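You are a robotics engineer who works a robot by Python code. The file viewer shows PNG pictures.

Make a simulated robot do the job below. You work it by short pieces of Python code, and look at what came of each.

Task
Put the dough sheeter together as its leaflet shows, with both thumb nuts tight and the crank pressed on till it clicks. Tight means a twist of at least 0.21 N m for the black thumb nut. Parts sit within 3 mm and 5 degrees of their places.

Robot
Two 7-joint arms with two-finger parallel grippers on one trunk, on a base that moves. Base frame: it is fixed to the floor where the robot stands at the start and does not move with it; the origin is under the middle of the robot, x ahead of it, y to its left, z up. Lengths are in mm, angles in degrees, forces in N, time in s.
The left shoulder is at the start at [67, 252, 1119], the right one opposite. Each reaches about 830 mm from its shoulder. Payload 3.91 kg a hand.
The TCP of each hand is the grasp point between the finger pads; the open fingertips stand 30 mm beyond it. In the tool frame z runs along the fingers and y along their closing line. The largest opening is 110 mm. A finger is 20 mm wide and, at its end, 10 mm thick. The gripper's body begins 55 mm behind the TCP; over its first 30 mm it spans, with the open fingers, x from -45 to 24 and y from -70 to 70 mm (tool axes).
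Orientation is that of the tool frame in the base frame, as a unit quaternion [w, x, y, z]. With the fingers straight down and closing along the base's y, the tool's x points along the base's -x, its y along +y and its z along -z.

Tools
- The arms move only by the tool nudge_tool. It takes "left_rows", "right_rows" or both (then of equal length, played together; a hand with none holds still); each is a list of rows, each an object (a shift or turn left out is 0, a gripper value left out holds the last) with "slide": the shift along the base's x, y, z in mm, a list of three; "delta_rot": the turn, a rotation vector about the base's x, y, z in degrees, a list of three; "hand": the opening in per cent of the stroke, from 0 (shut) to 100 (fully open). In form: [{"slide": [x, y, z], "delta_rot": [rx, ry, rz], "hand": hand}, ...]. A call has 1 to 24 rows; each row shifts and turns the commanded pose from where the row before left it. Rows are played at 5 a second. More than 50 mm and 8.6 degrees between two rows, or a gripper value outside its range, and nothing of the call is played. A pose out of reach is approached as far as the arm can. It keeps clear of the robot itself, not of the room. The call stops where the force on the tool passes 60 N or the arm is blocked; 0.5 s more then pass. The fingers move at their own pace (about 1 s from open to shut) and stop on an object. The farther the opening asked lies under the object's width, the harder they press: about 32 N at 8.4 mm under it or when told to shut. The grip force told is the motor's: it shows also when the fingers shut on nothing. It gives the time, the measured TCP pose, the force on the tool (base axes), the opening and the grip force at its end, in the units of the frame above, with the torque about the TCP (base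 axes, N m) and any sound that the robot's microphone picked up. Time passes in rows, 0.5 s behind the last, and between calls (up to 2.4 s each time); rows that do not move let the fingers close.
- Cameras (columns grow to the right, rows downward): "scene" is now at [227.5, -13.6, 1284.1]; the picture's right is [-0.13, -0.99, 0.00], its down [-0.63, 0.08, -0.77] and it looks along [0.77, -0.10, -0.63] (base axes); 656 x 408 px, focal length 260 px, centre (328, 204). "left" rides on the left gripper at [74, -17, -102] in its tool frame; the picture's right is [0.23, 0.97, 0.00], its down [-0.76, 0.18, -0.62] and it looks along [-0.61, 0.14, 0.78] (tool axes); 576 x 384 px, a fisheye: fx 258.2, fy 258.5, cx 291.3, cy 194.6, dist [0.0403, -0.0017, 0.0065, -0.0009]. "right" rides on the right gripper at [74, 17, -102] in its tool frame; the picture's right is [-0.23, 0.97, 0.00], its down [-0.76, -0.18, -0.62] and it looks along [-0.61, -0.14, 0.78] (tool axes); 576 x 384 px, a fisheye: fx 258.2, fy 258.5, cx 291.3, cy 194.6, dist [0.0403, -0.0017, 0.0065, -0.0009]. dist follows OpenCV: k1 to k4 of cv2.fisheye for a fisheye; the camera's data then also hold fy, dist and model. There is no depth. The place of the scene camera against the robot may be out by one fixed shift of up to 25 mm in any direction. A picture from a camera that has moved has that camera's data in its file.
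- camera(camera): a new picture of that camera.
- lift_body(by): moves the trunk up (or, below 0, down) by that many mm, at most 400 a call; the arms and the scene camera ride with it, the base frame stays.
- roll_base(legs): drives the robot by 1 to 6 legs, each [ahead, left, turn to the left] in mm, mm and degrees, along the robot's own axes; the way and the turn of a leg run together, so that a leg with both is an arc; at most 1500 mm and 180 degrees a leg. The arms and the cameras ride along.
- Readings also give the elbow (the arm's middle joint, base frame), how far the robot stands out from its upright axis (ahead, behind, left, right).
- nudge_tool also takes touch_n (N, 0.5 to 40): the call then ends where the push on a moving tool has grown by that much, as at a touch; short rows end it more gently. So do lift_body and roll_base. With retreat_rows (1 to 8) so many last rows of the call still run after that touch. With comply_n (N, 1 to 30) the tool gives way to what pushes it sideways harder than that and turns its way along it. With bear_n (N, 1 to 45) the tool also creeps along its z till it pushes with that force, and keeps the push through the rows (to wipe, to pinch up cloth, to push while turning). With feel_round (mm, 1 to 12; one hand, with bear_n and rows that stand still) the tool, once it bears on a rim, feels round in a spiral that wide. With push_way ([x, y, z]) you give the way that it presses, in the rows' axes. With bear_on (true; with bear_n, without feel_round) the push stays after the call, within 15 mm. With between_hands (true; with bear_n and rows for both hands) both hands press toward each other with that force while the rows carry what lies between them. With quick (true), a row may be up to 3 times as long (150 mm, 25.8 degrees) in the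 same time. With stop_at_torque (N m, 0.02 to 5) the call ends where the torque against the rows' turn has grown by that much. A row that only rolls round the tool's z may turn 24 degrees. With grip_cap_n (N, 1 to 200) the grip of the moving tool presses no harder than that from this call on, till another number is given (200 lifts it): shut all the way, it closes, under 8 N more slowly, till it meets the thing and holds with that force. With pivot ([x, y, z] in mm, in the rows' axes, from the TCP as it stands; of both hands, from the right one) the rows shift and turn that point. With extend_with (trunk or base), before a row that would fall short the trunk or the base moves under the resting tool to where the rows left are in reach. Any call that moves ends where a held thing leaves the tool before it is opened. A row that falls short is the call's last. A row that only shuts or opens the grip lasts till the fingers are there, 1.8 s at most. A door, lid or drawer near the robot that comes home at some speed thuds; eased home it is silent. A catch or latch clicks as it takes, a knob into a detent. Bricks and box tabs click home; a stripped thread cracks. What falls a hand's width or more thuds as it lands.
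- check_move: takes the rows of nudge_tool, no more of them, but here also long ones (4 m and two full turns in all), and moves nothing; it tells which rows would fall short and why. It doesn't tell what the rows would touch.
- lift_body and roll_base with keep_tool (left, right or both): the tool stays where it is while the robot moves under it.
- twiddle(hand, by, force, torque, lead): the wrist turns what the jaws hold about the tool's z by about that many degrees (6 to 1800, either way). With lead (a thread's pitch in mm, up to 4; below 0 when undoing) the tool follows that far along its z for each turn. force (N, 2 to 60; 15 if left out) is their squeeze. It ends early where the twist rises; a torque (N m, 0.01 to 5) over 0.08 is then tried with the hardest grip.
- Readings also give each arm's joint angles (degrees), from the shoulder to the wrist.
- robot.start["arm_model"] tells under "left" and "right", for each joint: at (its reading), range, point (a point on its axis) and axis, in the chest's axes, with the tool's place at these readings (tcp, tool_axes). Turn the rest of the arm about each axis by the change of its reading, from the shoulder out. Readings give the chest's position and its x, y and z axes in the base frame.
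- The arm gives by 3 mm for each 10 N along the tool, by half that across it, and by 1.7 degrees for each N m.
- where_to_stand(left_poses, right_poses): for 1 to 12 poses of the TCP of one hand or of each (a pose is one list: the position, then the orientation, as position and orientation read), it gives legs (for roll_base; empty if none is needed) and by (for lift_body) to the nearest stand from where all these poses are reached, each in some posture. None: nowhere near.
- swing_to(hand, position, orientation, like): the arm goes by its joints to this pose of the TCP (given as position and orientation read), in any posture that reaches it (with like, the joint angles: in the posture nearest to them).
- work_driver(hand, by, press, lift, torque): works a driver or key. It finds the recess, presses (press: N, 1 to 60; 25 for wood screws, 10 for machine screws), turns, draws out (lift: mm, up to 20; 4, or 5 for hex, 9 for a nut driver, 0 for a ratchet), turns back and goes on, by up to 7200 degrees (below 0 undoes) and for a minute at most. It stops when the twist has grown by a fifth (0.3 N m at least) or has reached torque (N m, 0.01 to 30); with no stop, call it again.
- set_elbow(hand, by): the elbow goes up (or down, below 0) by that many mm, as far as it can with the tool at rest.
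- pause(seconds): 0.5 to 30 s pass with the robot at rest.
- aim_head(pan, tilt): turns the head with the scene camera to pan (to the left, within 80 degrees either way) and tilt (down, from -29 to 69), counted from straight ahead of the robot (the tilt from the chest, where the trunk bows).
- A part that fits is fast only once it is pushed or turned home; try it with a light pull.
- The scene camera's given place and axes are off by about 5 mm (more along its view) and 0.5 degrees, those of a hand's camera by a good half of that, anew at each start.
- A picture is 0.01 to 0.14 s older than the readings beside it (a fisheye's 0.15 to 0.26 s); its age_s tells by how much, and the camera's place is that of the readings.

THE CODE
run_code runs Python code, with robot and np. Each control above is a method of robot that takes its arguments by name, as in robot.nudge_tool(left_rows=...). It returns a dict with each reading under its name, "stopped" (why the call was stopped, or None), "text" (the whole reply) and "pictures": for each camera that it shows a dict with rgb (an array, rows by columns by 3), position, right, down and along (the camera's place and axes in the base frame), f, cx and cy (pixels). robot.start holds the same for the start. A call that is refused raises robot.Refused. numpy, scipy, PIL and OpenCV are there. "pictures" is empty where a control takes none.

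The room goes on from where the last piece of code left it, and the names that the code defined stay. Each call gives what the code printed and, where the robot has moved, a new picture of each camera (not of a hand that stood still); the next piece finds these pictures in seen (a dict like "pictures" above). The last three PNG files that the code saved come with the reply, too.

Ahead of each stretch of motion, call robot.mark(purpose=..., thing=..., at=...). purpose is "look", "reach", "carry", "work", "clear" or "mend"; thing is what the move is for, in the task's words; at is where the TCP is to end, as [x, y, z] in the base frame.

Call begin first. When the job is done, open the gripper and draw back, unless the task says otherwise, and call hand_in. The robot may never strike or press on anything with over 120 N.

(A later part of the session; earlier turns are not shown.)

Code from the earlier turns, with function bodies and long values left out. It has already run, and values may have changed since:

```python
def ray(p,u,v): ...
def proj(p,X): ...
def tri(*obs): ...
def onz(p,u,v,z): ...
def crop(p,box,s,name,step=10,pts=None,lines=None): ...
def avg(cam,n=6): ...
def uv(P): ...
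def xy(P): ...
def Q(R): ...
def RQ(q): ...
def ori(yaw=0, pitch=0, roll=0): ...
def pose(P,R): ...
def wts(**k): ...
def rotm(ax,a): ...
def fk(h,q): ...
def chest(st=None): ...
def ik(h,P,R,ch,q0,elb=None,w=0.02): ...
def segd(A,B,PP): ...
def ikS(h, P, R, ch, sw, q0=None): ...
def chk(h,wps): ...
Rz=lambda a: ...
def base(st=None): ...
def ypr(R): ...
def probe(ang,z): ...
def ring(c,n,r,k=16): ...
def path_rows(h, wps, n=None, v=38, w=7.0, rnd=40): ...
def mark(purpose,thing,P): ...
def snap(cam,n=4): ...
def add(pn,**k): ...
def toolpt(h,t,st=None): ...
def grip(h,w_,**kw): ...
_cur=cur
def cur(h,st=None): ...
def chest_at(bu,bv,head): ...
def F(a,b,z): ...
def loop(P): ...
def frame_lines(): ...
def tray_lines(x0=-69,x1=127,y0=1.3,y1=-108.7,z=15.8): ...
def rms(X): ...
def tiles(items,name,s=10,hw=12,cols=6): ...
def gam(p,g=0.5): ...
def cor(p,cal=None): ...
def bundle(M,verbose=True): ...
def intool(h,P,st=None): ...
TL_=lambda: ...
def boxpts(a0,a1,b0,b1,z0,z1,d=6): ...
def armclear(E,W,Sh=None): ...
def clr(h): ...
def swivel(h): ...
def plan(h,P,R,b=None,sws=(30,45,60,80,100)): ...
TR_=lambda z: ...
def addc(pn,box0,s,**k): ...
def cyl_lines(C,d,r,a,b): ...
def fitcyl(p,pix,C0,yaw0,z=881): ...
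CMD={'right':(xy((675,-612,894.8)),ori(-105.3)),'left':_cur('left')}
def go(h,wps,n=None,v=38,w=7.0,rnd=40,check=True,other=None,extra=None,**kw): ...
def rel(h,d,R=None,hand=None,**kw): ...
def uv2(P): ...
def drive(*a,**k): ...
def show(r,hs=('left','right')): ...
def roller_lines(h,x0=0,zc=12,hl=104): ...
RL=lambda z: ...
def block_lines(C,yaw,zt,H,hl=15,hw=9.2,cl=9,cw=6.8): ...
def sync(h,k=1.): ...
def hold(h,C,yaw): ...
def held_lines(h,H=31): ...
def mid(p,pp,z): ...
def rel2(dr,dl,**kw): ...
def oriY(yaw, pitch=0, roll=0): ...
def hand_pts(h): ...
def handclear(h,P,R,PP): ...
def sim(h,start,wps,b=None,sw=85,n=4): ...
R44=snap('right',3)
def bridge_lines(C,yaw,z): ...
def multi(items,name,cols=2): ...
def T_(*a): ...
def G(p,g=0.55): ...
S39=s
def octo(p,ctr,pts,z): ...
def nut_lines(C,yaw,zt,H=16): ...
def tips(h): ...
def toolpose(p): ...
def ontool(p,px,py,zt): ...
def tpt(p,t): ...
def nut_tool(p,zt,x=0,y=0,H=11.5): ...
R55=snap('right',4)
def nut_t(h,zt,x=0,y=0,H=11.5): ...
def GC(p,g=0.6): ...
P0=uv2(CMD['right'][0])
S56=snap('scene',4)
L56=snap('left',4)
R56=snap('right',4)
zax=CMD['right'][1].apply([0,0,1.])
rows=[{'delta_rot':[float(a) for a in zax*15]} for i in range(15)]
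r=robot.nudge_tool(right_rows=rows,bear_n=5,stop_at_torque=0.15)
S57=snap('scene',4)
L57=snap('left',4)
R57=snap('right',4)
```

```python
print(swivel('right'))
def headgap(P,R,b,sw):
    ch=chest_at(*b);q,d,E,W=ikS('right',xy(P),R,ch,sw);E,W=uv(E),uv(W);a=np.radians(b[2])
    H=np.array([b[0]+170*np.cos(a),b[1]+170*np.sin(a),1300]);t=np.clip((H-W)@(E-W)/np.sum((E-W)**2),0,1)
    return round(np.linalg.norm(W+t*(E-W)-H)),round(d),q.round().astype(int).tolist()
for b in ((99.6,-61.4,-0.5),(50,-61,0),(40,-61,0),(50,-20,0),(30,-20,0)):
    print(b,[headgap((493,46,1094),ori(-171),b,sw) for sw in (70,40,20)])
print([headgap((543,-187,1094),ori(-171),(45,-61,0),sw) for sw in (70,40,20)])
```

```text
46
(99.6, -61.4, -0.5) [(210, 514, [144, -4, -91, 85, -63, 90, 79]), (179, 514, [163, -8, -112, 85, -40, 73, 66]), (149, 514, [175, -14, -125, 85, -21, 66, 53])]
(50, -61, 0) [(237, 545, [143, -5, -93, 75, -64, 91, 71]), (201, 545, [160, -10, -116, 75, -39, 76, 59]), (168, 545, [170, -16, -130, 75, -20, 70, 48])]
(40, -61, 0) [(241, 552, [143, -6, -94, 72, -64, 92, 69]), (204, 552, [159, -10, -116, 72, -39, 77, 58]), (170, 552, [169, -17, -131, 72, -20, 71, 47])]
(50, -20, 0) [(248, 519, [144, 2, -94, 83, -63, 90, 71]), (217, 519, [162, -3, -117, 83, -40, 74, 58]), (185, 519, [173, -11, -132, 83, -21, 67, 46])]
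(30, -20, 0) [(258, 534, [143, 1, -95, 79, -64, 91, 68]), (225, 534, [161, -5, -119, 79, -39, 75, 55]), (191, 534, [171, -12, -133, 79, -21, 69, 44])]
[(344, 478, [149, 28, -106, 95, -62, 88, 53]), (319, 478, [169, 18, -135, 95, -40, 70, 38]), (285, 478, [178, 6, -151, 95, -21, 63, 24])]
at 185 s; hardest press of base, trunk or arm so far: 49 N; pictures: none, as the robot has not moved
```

```python
grip('right',48)
r=go('right',[((493,45.8,1094.5),ori(-36),None)],w=8.3)
S58=snap('scene',3);R58=snap('right',3)
print(swivel('right'))
mark('mend','thumb nut',(493,45.8,1094.5))
keep=CMD['right']
r=drive(48,-35,0,keep_tool='right')
S59=snap('scene',4);R59=snap('right',4)
multi([(G(R58),(240,110,360,210),5),(G(R59),(240,110,360,210),5)],'b.png')
print(swivel('right'),r['right joints allow a turn about the tool\'s z of'])
```

```text
t 186.1 stopped: None base [ 99.5 -61.3  -0.5] trunk 125.0
  right [ 491.1   45.3 1092.1] ypr [-170.9   -0.5   -0.1] F [-0.3 -0.8 -0.6] T [-0.02 -0.01  0.  ] w 47.4 g 0.0 q [ 160   -7 -108   85  -44   76   70] elb [ 413. -249. 1340.]
  !! left_mean force: [-0.02, -0.13, 0.12]
  !! right_mean force: [-0.33, 0.04, 0.22]
  !! stops so far: 1
t 190.1 stopped: None base [ 99.5 -61.3  -0.5] trunk 125.0
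  right [ 493.7   46.7 1093.8] ypr [-35.8  -0.1  -0.2] F [-0.1 -1.  -0.3] T [-0.02 -0.   -0.02] w 47.4 g 0.0 q [140  -5 -86  85 -68  94 -54] elb [ 466. -260. 1253.]
  !! stops so far: 1
77
t 192.0 stopped: None base [ 46.7 -37.9   0.1] trunk 124.0
  left [ 433.6  294.7 1161.8] ypr [ 0.3 10.   0. ] F [-0.4  0.5 -0.2] T [ 0.07  0.01 -0.02] w 29.6 g 0.1 q [ 144   69  -77  120  -69  111 -123] elb [ 244.  516. 1198.]
  right [ 492.7   44.6 1093.9] ypr [-35.9   0.2   0. ] F [-0.2 -0.2  0.5] T [ 0.01 -0.02 -0.02] w 47.4 g 0.0 q [139  -1 -88  80 -70  95 -62] elb [ 423. -255. 1247.]
  !! stops so far: 1
Traceback (most recent call last):
  File "code121", line 10, in <module>
    print(swivel('right'),r['right joints allow a turn about the tool\'s z of'])
                          ~^^^^^^^^^^^^^^^^^^^^^^^^^^^^^^^^^^^^^^^^^^^^^^^^^^^^
KeyError: "right joints allow a turn about the tool's z of"
at 192 s; hardest press of base, trunk or arm so far: 49 N; pictures: scene, right, left, b.png
```

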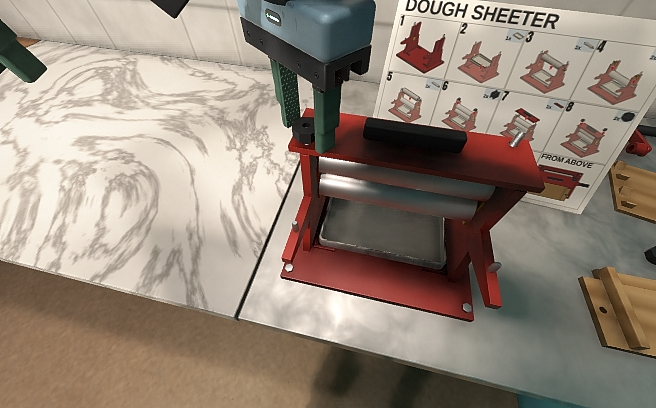

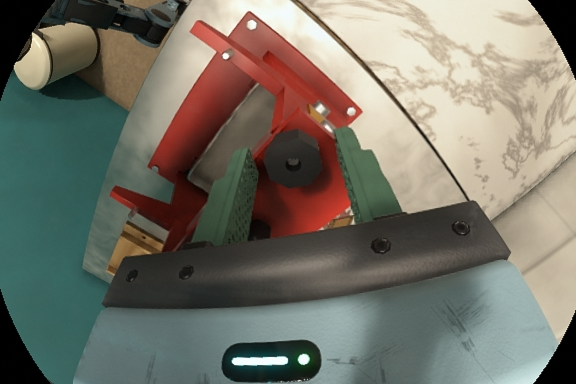

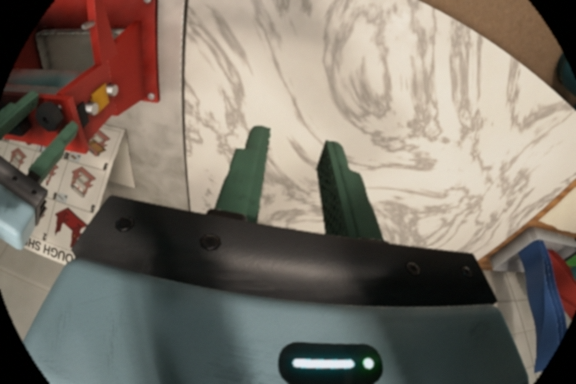

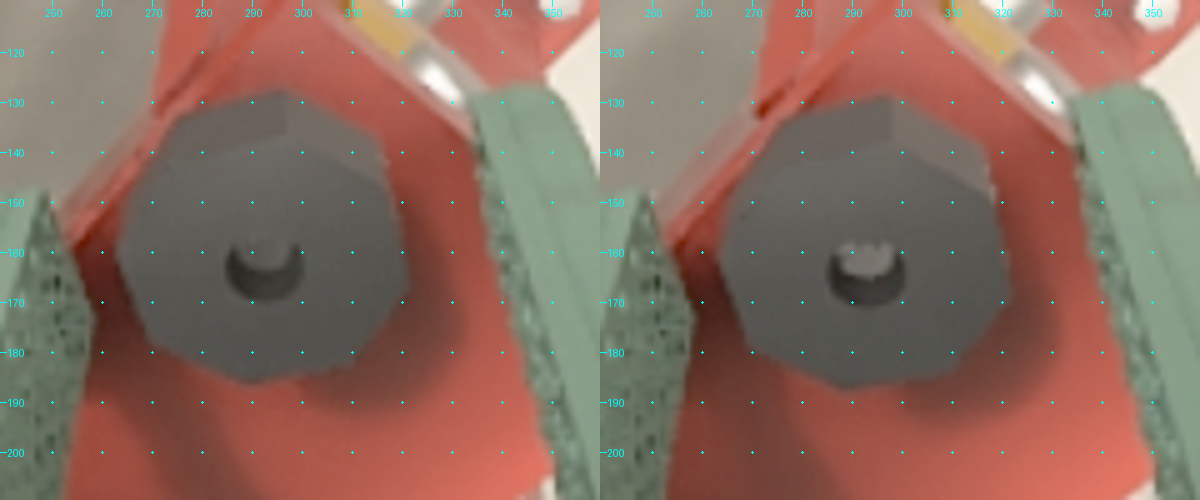

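```python
mark('work','thumb nut',(493,45,1088))
r=robot.twiddle(hand='right',by=900,force=15,torque=0.32,lead=1.4)
show(r,('right',));CMD['right']=_cur('right');print(r['text'][-700:])
S60=snap('scene',4);R60=snap('right',4)
multi([(G(R59),(240,110,360,210),5),(G(R60),(240,110,360,210),5),(G(S59),(280,105,340,155),10),(G(S60),(280,105,340,155),10)],'b.png')
```

```text
t 225.9 stopped: None base [ 46.7 -37.7   0.1] trunk 124.0
  right [ 493.6   44.8 1091.4] ypr [143.4  -0.3  -0.6] F [0.4 0.3 0.3] T [ 0.02 -0.03  0.04] w 45.1 g 0.0 q [137  -1 -86  80 -71  97 119] elb [ 426. -249. 1233.]
  !! left_mean force: [-0.08, -0.13, -0.11]
  !! right_mean force: [0.28, -0.03, 0.41]
  !! stops so far: 1
  !! fingers rolled: 900.0
  !! strokes: 6
 1091.4]
right_orientation: [0.006, 0.991, -0.133, 0.0]
right_wrist_force: [0.3, 0.4, 0.3]
right_mean force: [0.28, -0.03, 0.41]
right_ft_torque: [0.03, -0.02, 0.04]
right_gripper_width: 45.1
right_gripper_force: 0.0
right_joint angles: [137.0, -1.2, -86.3, 79.5, -71.2, 97.2, 118.9]
right_elbow: [487.2, -77.4, 1232.8]
trunk travel left (down, up): [-391.0, 124.0]
robot x, y, heading: [57.2, -18.2, 21.4]
stands out: [519.0, 295.0, 622.0, 308.0]
chest position: [101.7, 2.4, 1135.0]
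chest axes: [[0.8246, 0.3211, -0.4657], [-0.3628, 0.9318, 0.0], [0.434, 0.1689, 0.8849]]
head pan, tilt: [11.9, 53.7]
hardest press of base, trunk or arm so far: 49 N
stops so far: 1
fingers rolled: 900.0
strokes: 6
at 226 s; hardest press of base, trunk or arm so far: 49 N; pictures: scene, right, b.png
```

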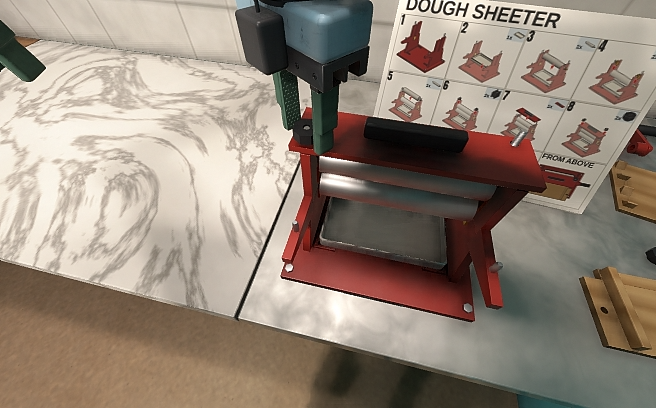

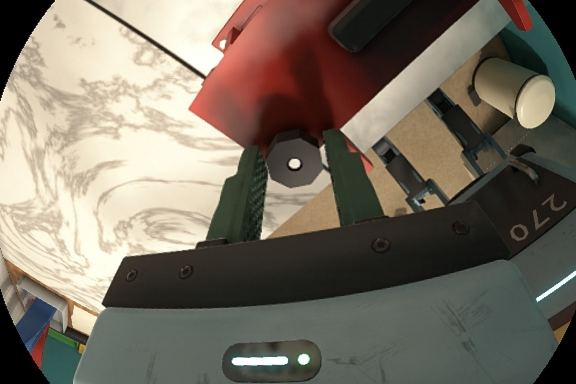

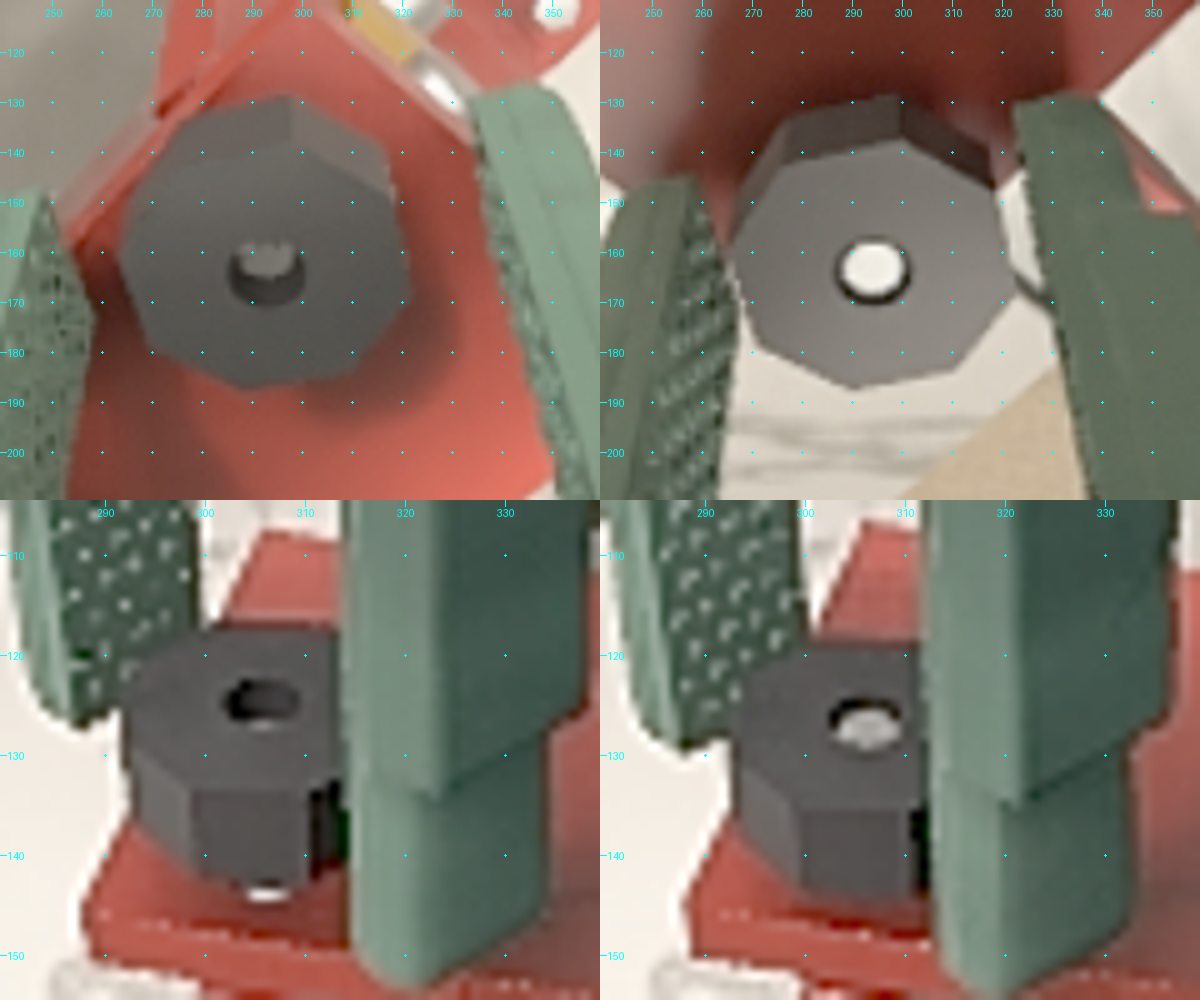

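```python
r=robot.camera(camera='left');L60=snap('left',4)
S60=snap('scene',4)
def nut_w(C,yaw,zt,H):
    P=lambda r_,a,z=zt:xy((C[0]+r_*np.cos(np.radians(a)),C[1]+r_*np.sin(np.radians(a)),z))
    return loop([P(16,yaw+45*k) for k in range(8)])+loop([P(4.3,30*k) for k in range(12)])+[(P(16,yaw+45*k),P(16,yaw+45*k,zt-H)) for k in range(8)]
L=tips('right')+nut_w((493.4,45.6),143.4+22.5,1074.5,12)+bridge_lines((518.3,-70.7),-0.66,1055.5)[:4]
crop(GC(S60),(275,105,345,160),15,'a.png',10,lines=L)
print(r['right_gripper_width'] if 'right_gripper_width' in r else r['text'])
crop(G(S39,0.6),(625,195,656,235),25,'b.png',10)
crop(G(R44,0.6),(390,130,420,160),25,'c.png',10)
```

```text
taken
at 226 s; hardest press of base, trunk or arm so far: 49 N; pictures: a.png, b.png, c.png
```

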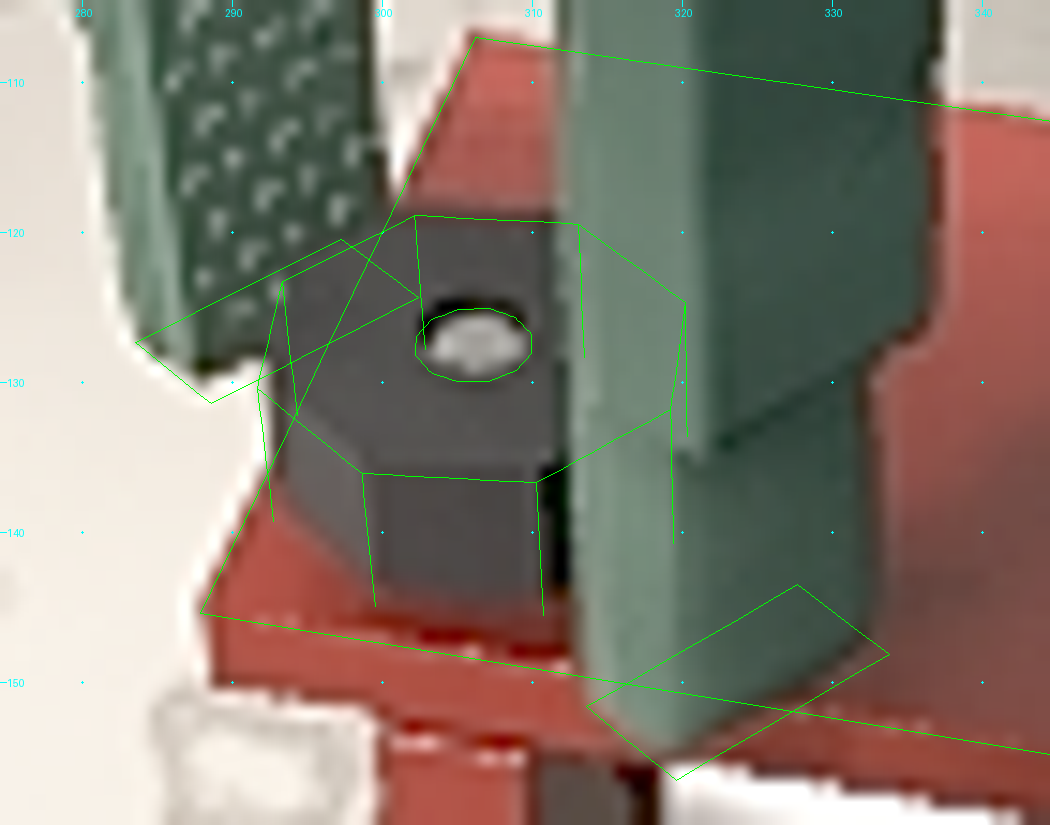

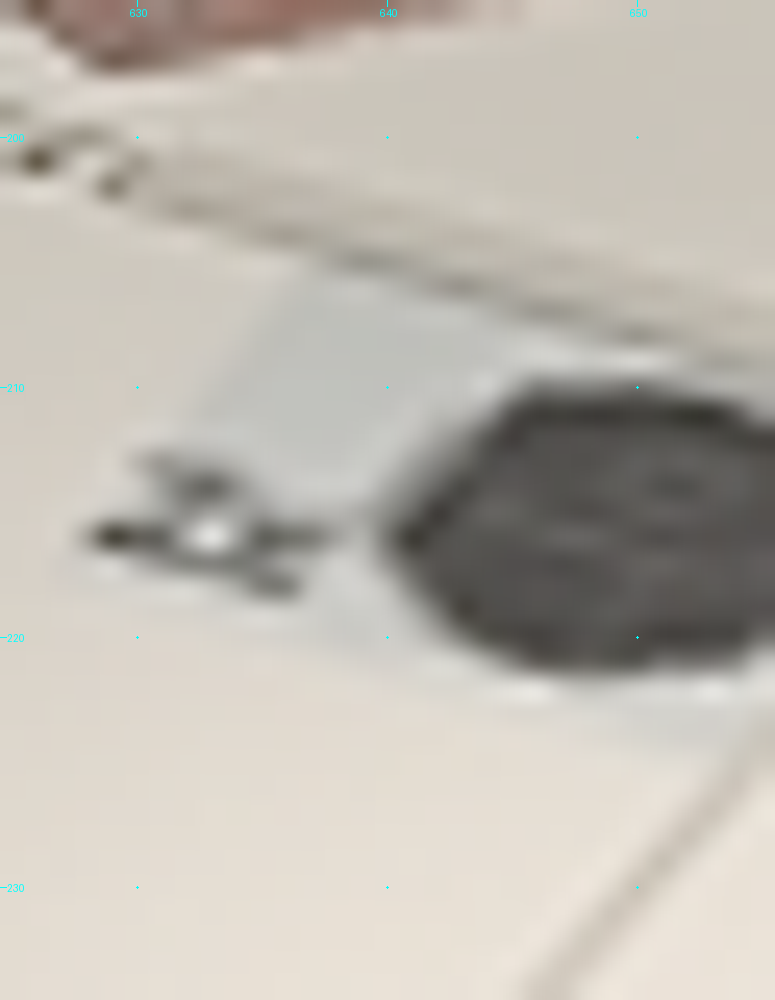

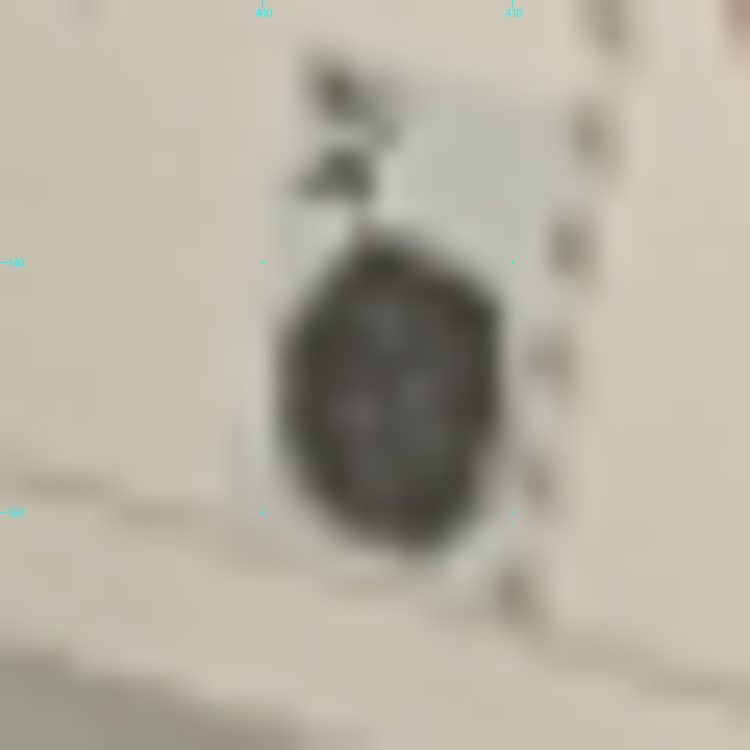

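```python
r=robot.twiddle(hand='right',by=1260,force=15,torque=0.33,lead=1.5)
show(r,('right',));CMD['right']=_cur('right');print(r['text'][-400:])
S61=snap('scene',4);R61=snap('right',4)
multi([(G(R60),(240,110,360,210),5),(G(R61),(240,110,360,210),5),(G(S60),(280,105,340,155),10),(G(S61),(280,105,340,155),10)],'b.png')
```

```text
t 253.2 stopped: the twist at the wrist rose to the torque asked for base [ 46.7 -37.7   0.1] trunk 125.0
  right [ 492.7   46.5 1090.3] ypr [-95.4  -0.4  -0.9] F [1.1 0.8 0.4] T [ 0.02 -0.01  0.  ] w 45.1 g 0.1 q [129  -3 -76  80 -81 106   0] elb [ 436. -244. 1196.]
  !! left_mean force: [-0.22, 0.03, -0.16]
  !! right_mean force: [0.23, -0.25, -0.08]
  !! stops so far: 1
  !! fingers rolled: 403.0
  !! strokes: 5
5.0]
robot x, y, heading: [57.2, -18.2, 21.4]
stands out: [504.0, 295.0, 622.0, 309.0]
chest position: [101.5, 2.4, 1135.1]
chest axes: [[0.8247, 0.3211, -0.4655], [-0.3629, 0.9318, 0.0], [0.4338, 0.1689, 0.885]]
head pan, tilt: [11.9, 53.7]
hardest press of base, trunk or arm so far: 49 N
stops so far: 1
fingers rolled: 403.0
strokes: 5
stopped: the twist at the wrist rose to the torque asked for
at 253 s; hardest press of base, trunk or arm so far: 49 N; pictures: scene, right, b.png
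```

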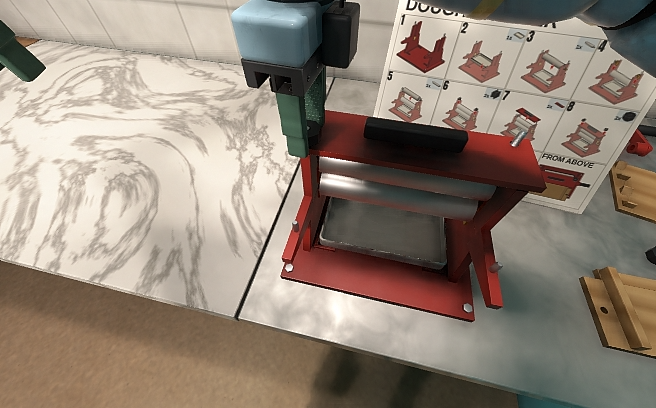

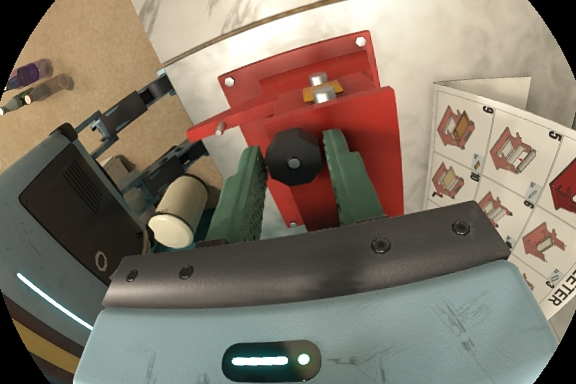

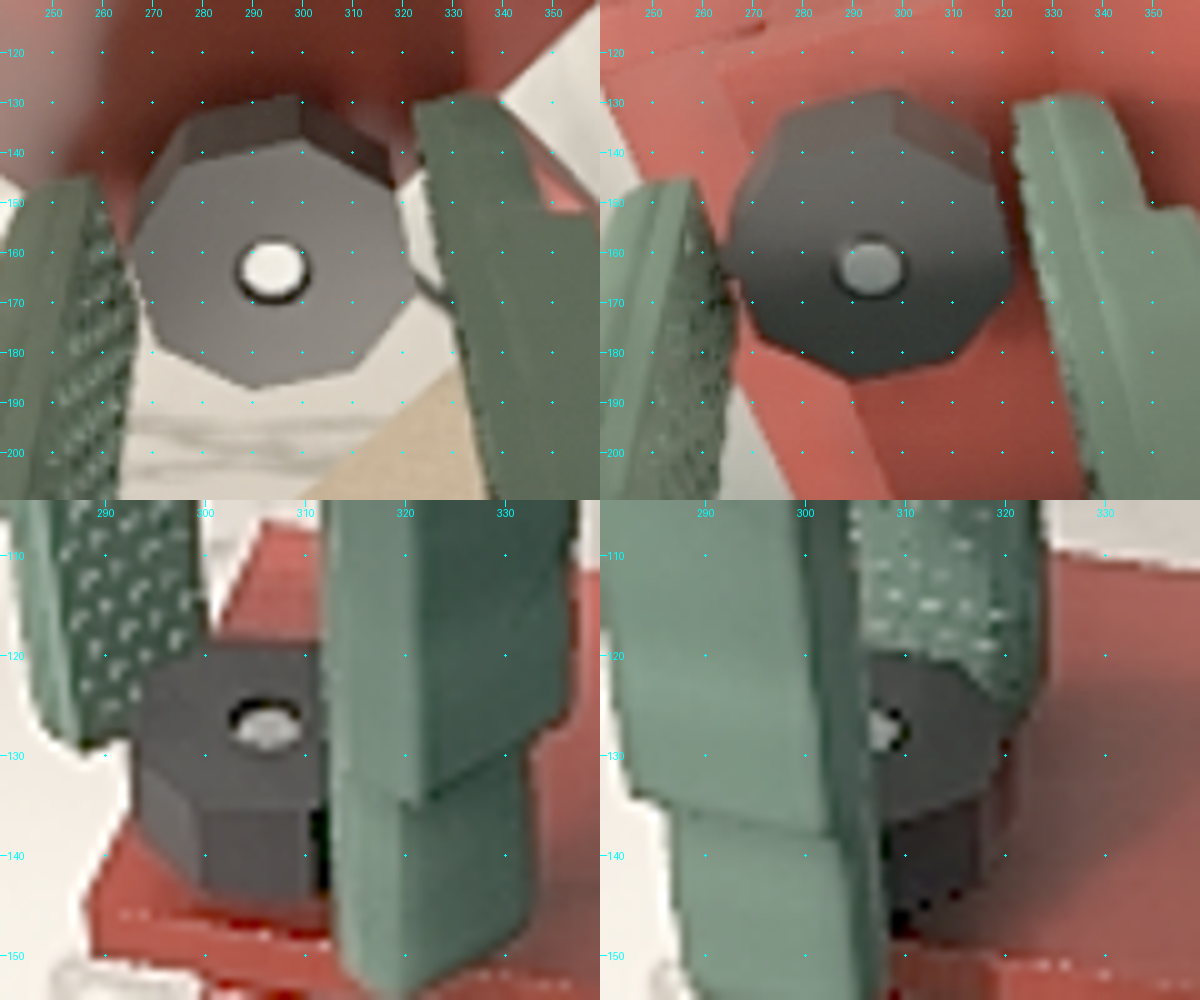

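```python
mark('clear','thumb nut',(493,46,1140))
r=go('right',[((493,46,1140),ori(-94),None)],v=25)
S62=snap('scene',3)
mark('reach','thumb nut',(565.8,-526.7,886))
RN2=ori(-50)
wps=[((520,-200,1160),ori(-75),52),((558,-450,1110),ori(-55),None),((565.8,-526.7,980),RN2,None),((565.8,-526.7,920),None,48)]
sim('right',(uv2(CMD['right'][0]),CMD['right'][1]),[(a,b) for a,b,c in wps],sw=100,n=2)
r=go('right',wps,v=38)
print(clr('right'),swivel('right'))
R63=snap('right',4)
crop(GC(R63),(220,80,380,220),6,'a.png',10,lines=nut_w((565.8,-526.7),17.5,868.3,12)+tips('right'))
```

```text
t 254.4 stopped: None base [ 46.7 -37.7   0.1] trunk 125.0
  right [ 492.6   45.  1139.5] ypr [-93.9   0.1  -0.1] F [ 0.3  1.2 -0.4] T [ 0.01 -0.02  0.01] w 45.1 g 0.0 q [140  -2 -82  75 -70 102  -5] elb [ 417. -242. 1258.]
  !! stops so far: 1
[ 506.  -77. 1150.] [130  15 -69  90 -77 114 -15] 495 {'frame': 144, 'leaf': 281, 'wall': 332} hand-leaf 246 
[ 520. -200. 1160.] [133  33 -71  96 -73 115 -36] 473 {'frame': 192, 'leaf': 308, 'wall': 232} hand-leaf 227 
[ 539. -325. 1135.] [134  50 -78  96 -76 113 -65] 472 {'frame': 226, 'leaf': 279, 'wall': 156} hand-leaf 187 
[ 558. -450. 1110.] [135  60 -85  87 -82 111 -96] 505 {'frame': 287, 'leaf': 239, 'wall': 117} hand-leaf 148 
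[ 562. -488. 1045.] [ 124   65  -80   87  -88  106 -105] 504 {'frame': 287, 'leaf': 202, 'wall': 102} hand-leaf 118 
[ 566. -527.  980.] [ 111   67  -73   84  -94  101 -114] 514 {'frame': 298, 'leaf': 178, 'wall': 95} hand-leaf 106 
[ 566. -527.  950.] [ 104   67  -69   85  -96   98 -114] 513 {'frame': 291, 'leaf': 165, 'wall': 95} hand-leaf 96 
[ 566. -527.  920.] [  97   67  -65   85  -98   96 -114] 513 {'frame': 286, 'leaf': 151, 'wall': 96} hand-leaf 86 
t 259.1 stopped: None base [ 46.7 -37.7   0.1] trunk 125.0
  right [ 567.8 -528.6  920.3] ypr [-49.8  -0.2  -0.1] F [-0.2  0.4  1.2] T [-0.01 -0.01  0.01] w 48.4 g 0.0 q [ 122   68  -99   84  -88   86 -114] elb [ 265. -586. 1135.]
  !! stops so far: 1
{'frame': 287, 'leaf': 149, 'wall': 95} 85
at 259 s; hardest press of base, trunk or arm so far: 49 N; pictures: scene, right, a.png
```

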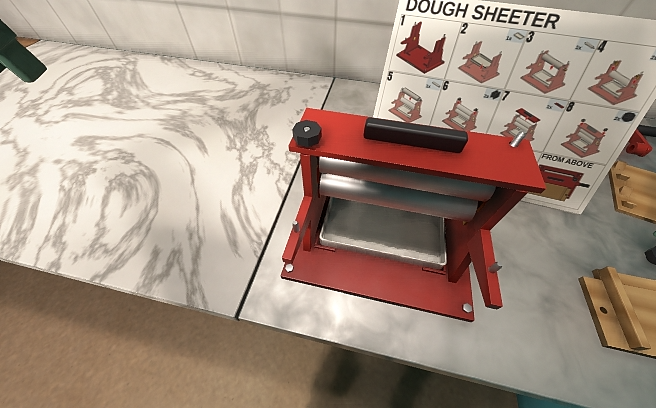

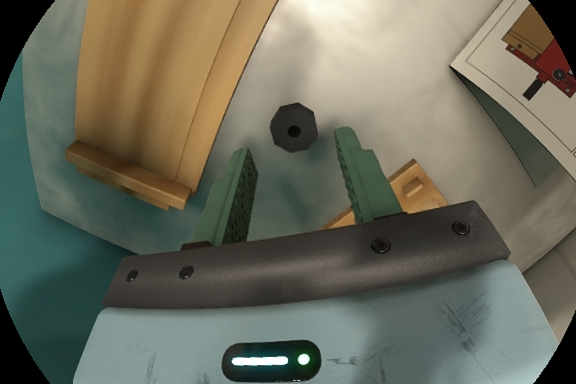

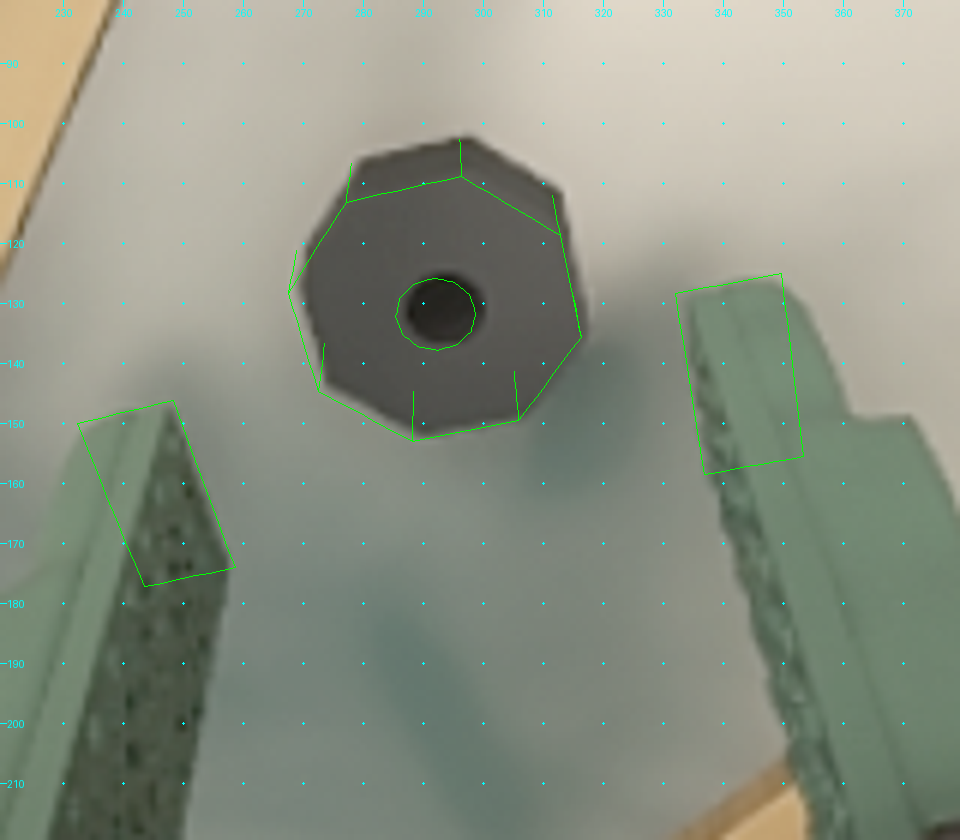

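```python
ref=ontool(R61,293.7,162.8,17.8);ref2=ontool(R55,293,161.3,14.3);t=ontool(R63,293.8,130.8,52)
print(ref,ref2,t)
e=t-(ref+ref2-[1.95,0,0])/2;e[2]=0;d=uv2(RN2.apply(e));print(e,d)
P0=uv2(CMD['right'][0])
r=go('right',[(P0+d+[0,0,-34.5],None,40)],v=14)
R64=snap('right',4)
crop(G(R64),(240,110,360,210),7,'a.png',10)
```

```text
[ 0.1 -0.  17.8] [ 3.1  0.3 14.3] [ 3.1  1.1 52. ]
[2.48 0.95 0.  ] [-0.86  2.51  0.  ]
t 260.2 stopped: None base [ 46.7 -37.7   0.1] trunk 125.0
  right [ 566.6 -525.6  885.8] ypr [-49.8  -0.3  -0.2] F [-0.7 -0.2 -0.2] T [-0.01  0.    0.  ] w 40.3 g 0.0 q [ 118   68  -99   84  -89   81 -113] elb [ 267. -583. 1123.]
  !! stops so far: 1
at 260 s; hardest press of base, trunk or arm so far: 49 N; pictures: scene, right, a.png
```

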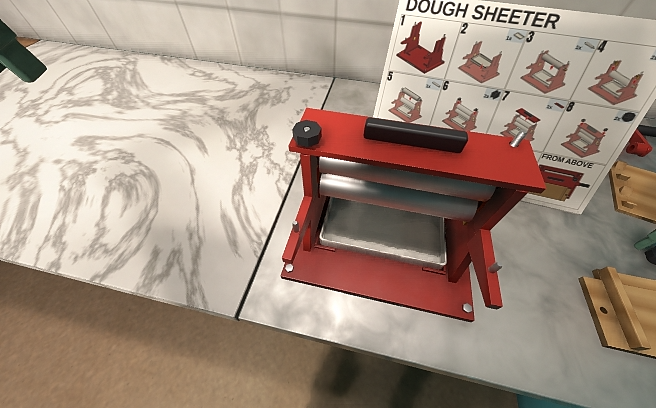

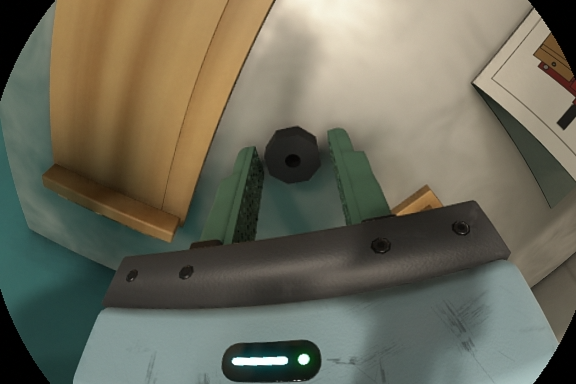

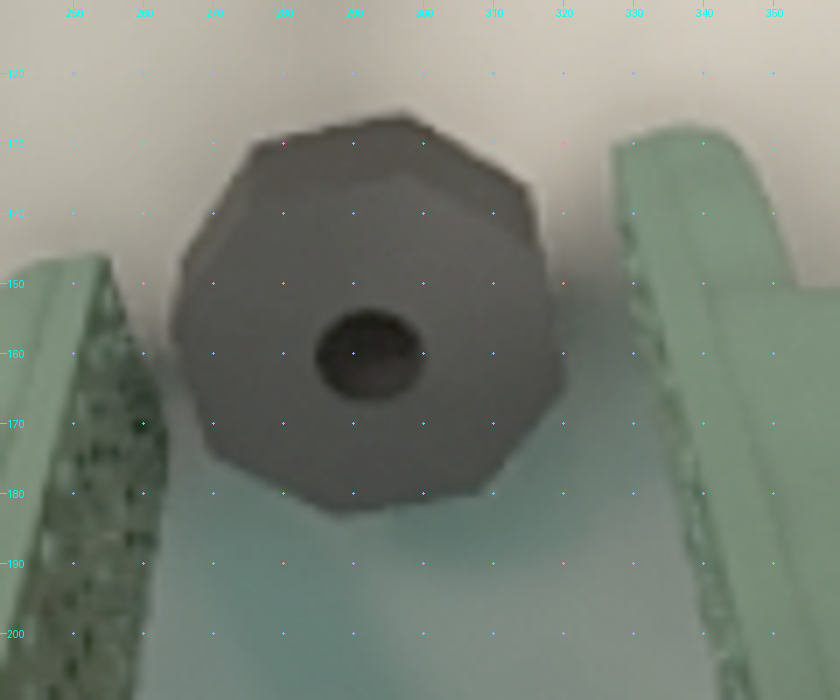

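```python
d=RN2.apply([1.1,-0.3,0])
r=robot.nudge_tool(right_rows=[{'slide':[float(a) for a in d]},{'hand':0}]);show(r,('right',))
CMD['right']=(CMD['right'][0]+d,CMD['right'][1])
mark('carry','thumb nut',(542.8,-187.1,1096))
P0=uv2(CMD['right'][0])
r=go('right',[(P0+[0,3,60],RN2,None),((558,-440,1110),None,None),((546,-260,1145),None,None),((542.6,-187.1,1142),None,None),((542.6,-187.1,1114),None,None)],v=36,rnd=28)
S65=snap('scene',4);R65=snap('right',4)
stud=[(xy((543.3,-187.2,1055.5)),xy((543.3,-187.2,1110)))]+loop([xy((543.3+4*np.cos(t),-187.2+4*np.sin(t),1055.5)) for t in np.arange(12)*np.pi/6])
crop(GC(S65,0.7),(490,90,570,160),12,'a.png',10,lines=stud)
crop(GC(R65),(240,100,360,200),8,'b.png',10,lines=stud)
crop(GC(S62,0.7),(490,90,570,160),12,'c.png',10,lines=stud)
```

```text
t 260.8 stopped: None base [ 46.7 -37.7   0.1] trunk 125.0
  right [ 566.3 -526.4  885.4] ypr [-49.8  -0.2  -0.1] F [-0.5 -0.   0. ] T [-0.02 -0.01 -0.02] w 28.7 g 32.0 q [ 118   68  -99   85  -89   81 -113] elb [ 266. -586. 1123.]
  !! stops so far: 1
t 264.5 stopped: None base [ 46.7 -37.7   0.1] trunk 125.0
  right [ 542.9 -190.  1113.8] ypr [-49.9  -0.1   0.1] F [-0.5 -0.5  0.3] T [ 0.02  0.02 -0.01] w 28.6 g 31.8 q [140  34 -89  96 -70 101 -66] elb [ 385. -445. 1240.]
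  !! stops so far: 1
at 264 s; hardest press of base, trunk or arm so far: 49 N; pictures: scene, right, a.png, b.png, c.png
```

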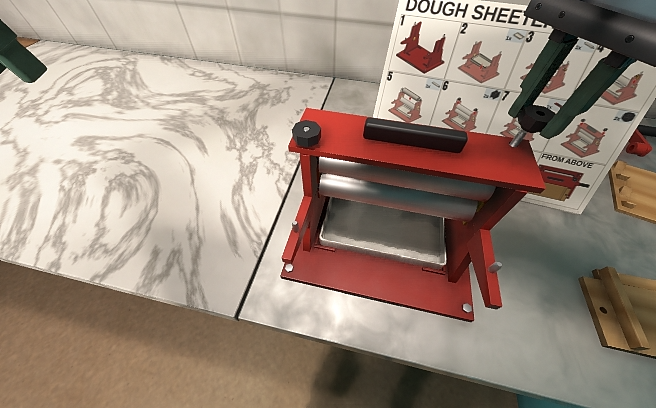

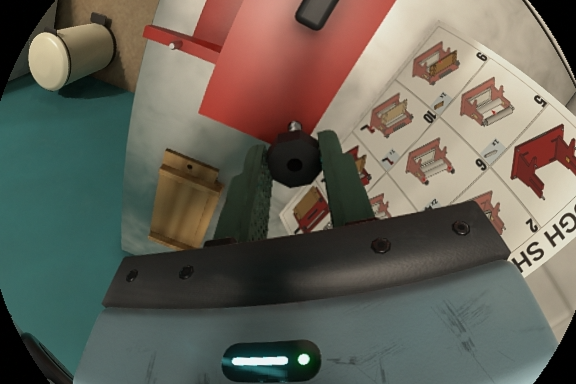

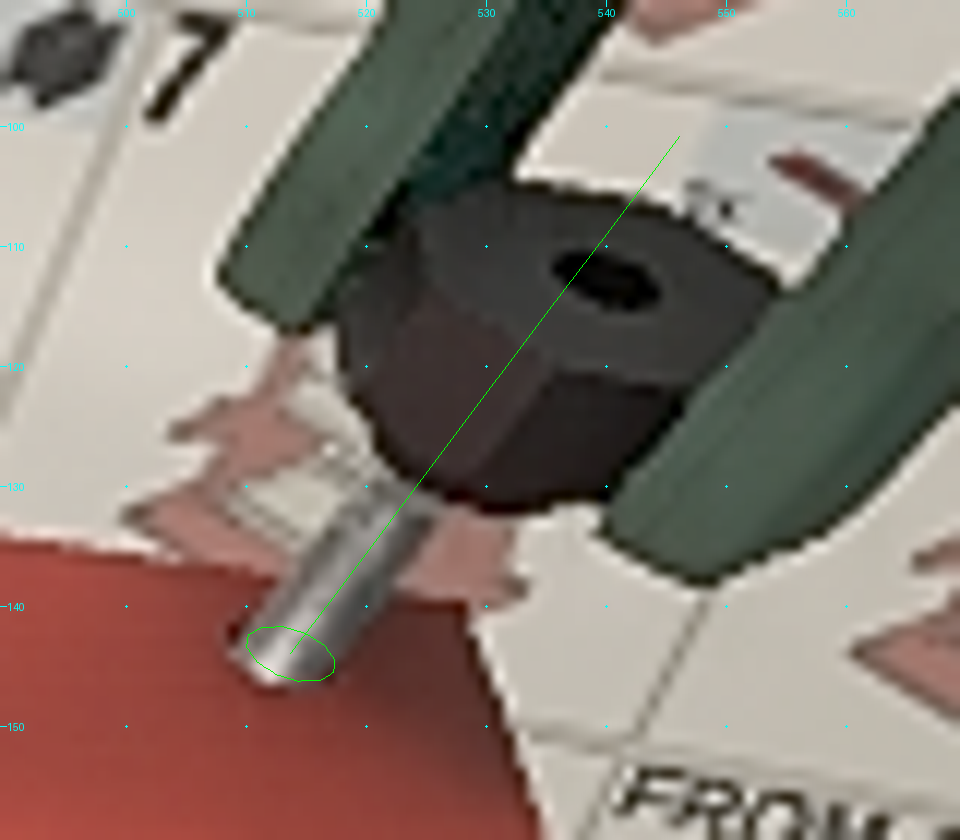

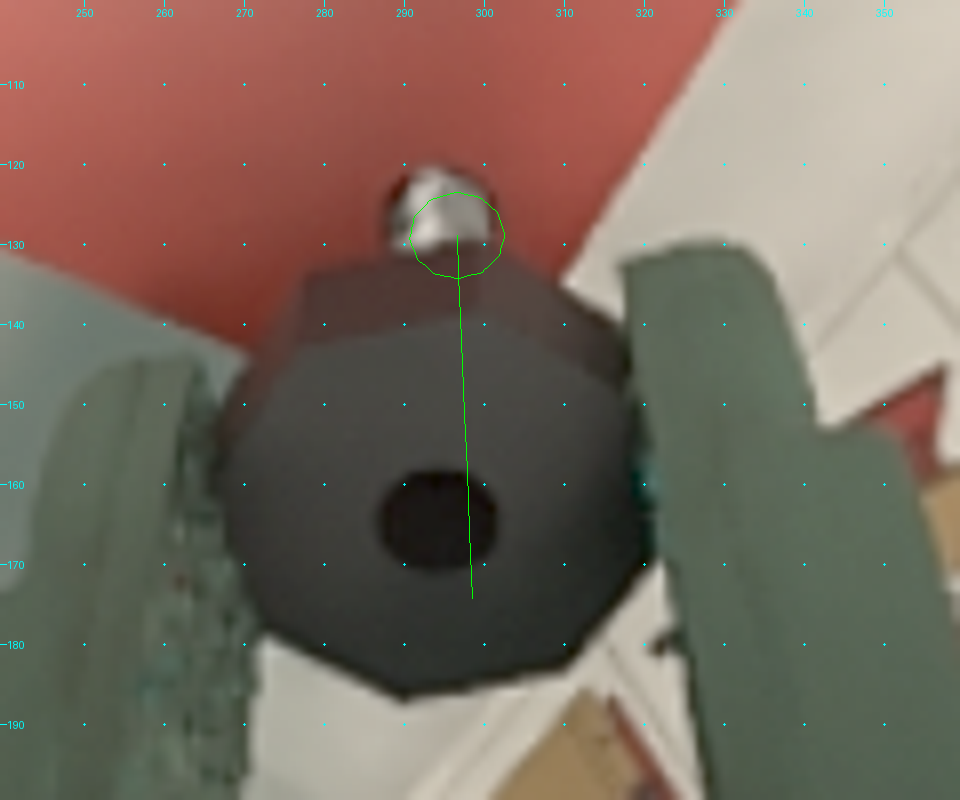

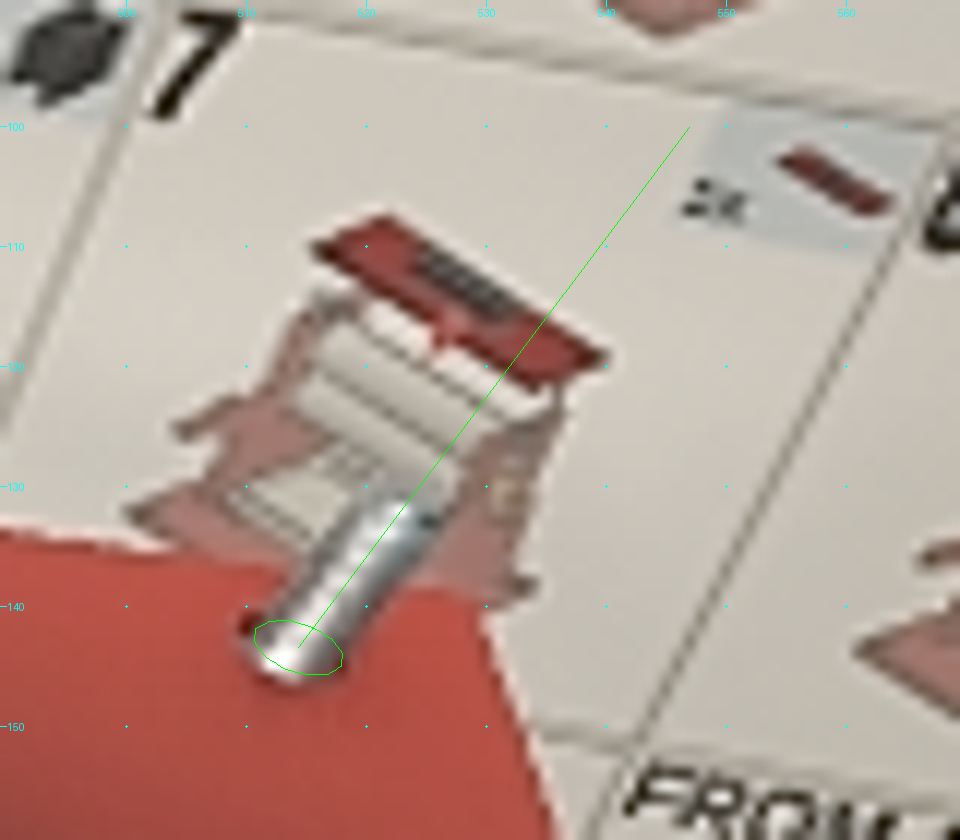

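```python
e=ontool(R65,294,126,58.3)-ontool(R65,294.2,164.5,17.3);e[2]=0;print(e,uv2(RN2.apply(e)),ontool(R65,294.2,164.5,17.3))
P0=uv2(CMD['right'][0])
r=go('right',[(P0+[-0.9,3.0,-2.5],None,None),(P0+[-0.9,3.0,-24],None,None)],v=3,rnd=1,touch_n=5)
S66=snap('scene',4);R66=snap('right',4)
crop(GC(S66,0.7),(490,90,570,160),10,'a.png',10,lines=stud)
crop(GC(R66),(240,100,360,200),7,'b.png',10)
```

```text
[4.5 1.4 0. ] [-1.82  4.35  0.  ] [-0.8  0.  17.3]
t 266.8 stopped: stopped in row 9 (right hand): the force on the tool changed by as much as was asked; the commanded pose now lies on the row's line, as far along as the tool got base [ 46.7 -37.7   0.1] trunk 124.0
  right [ 541.7 -186.5 1096.3] ypr [-49.9  -0.3   0. ] F [-2.4 -0.8  1. ] T [-0.03  0.06  0.  ] w 28.6 g 32.0 q [138  34 -90  97 -72  99 -65] elb [ 388. -447. 1230.]
  !! stops so far: 1
at 267 s; hardest press of base, trunk or arm so far: 49 N; pictures: scene, right, a.png, b.png
```

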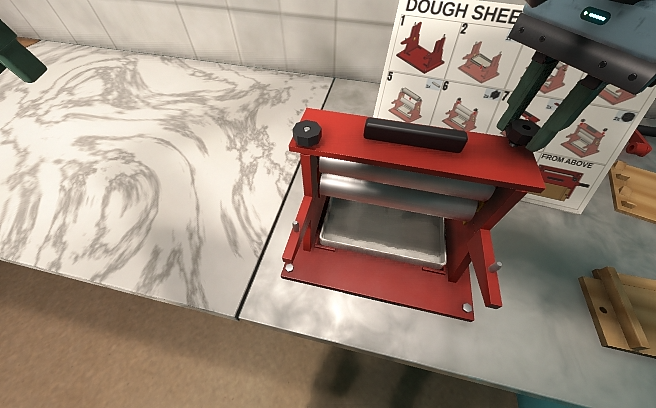

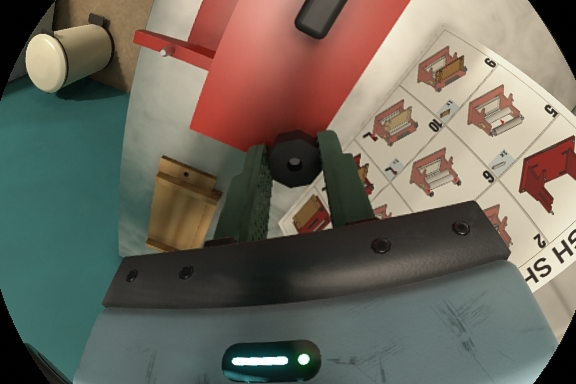

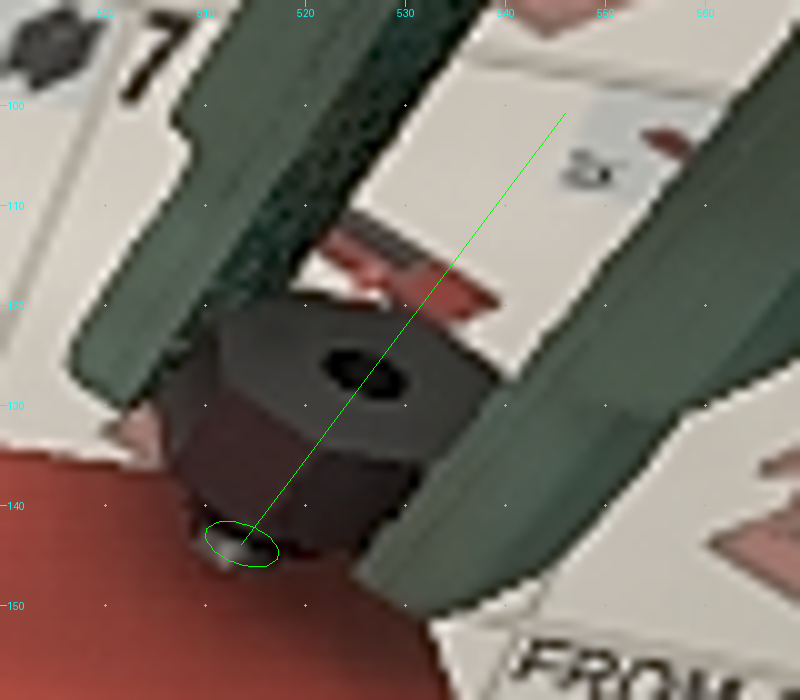

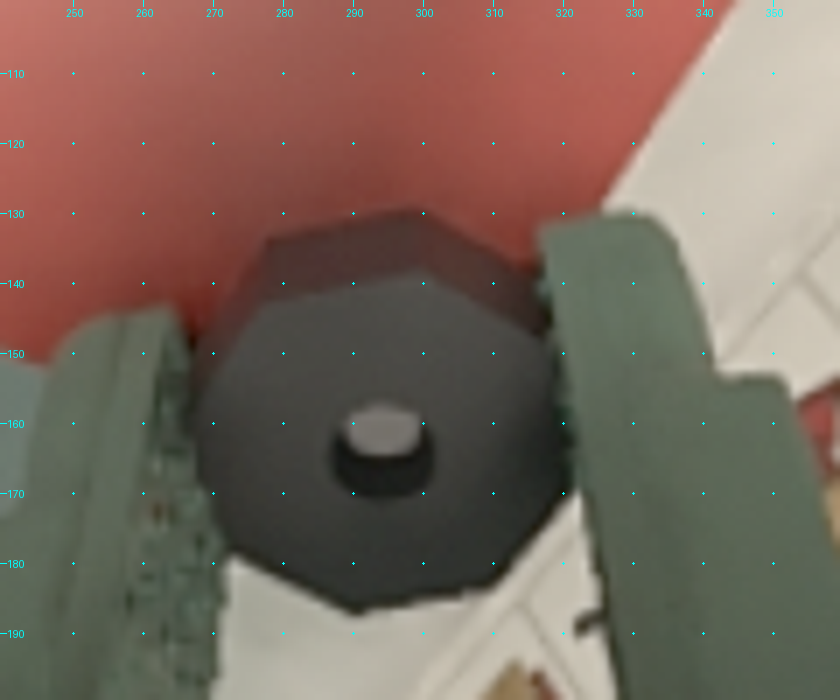

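```python
mark('work','thumb nut',(542,-186.6,1090.3))
r=robot.twiddle(hand='right',by=1800,force=15,torque=0.33,lead=1.5)
show(r,('right',));CMD['right']=_cur('right');print(r['text'][-300:])
S67=snap('scene',4);R67=snap('right',4)
multi([(G(R67),(240,110,360,210),5),(G(S67),(490,105,550,155),10)],'b.png')
print(swivel('right'),clr('right'))
```

```text
t 326.8 stopped: the twist at the wrist rose to the torque asked for base [ 46.7 -37.7   0.1] trunk 124.0
  right [ 541.7 -187.7 1092.2] ypr [155.    0.    0.6] F [-0.8  0.3  0.2] T [-0.    0.02 -0.04] w 45.0 g 0.2 q [120  31 -66  98 -84 114  93] elb [ 411. -440. 1154.]
  !! left_mean force: [0.0, -0.01, -0.09]
  !! right_mean force: [0.06, 0.31, -0.33]
  !! stops so far: 1
  !! fingers rolled: 1470.0
  !! strokes: 10
[101.4, 3.2, 1135.9]
chest axes: [[0.8254, 0.3214, -0.4642], [-0.3629, 0.9318, 0.0], [0.4325, 0.1684, 0.8857]]
head pan, tilt: [11.9, 53.7]
hardest press of base, trunk or arm so far: 49 N
stops so far: 1
fingers rolled: 1470.0
strokes: 10
stopped: the twist at the wrist rose to the torque asked for
106 {'frame': 125, 'leaf': 259, 'wall': 242}
at 327 s; hardest press of base, trunk or arm so far: 49 N; pictures: scene, right, b.png
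```

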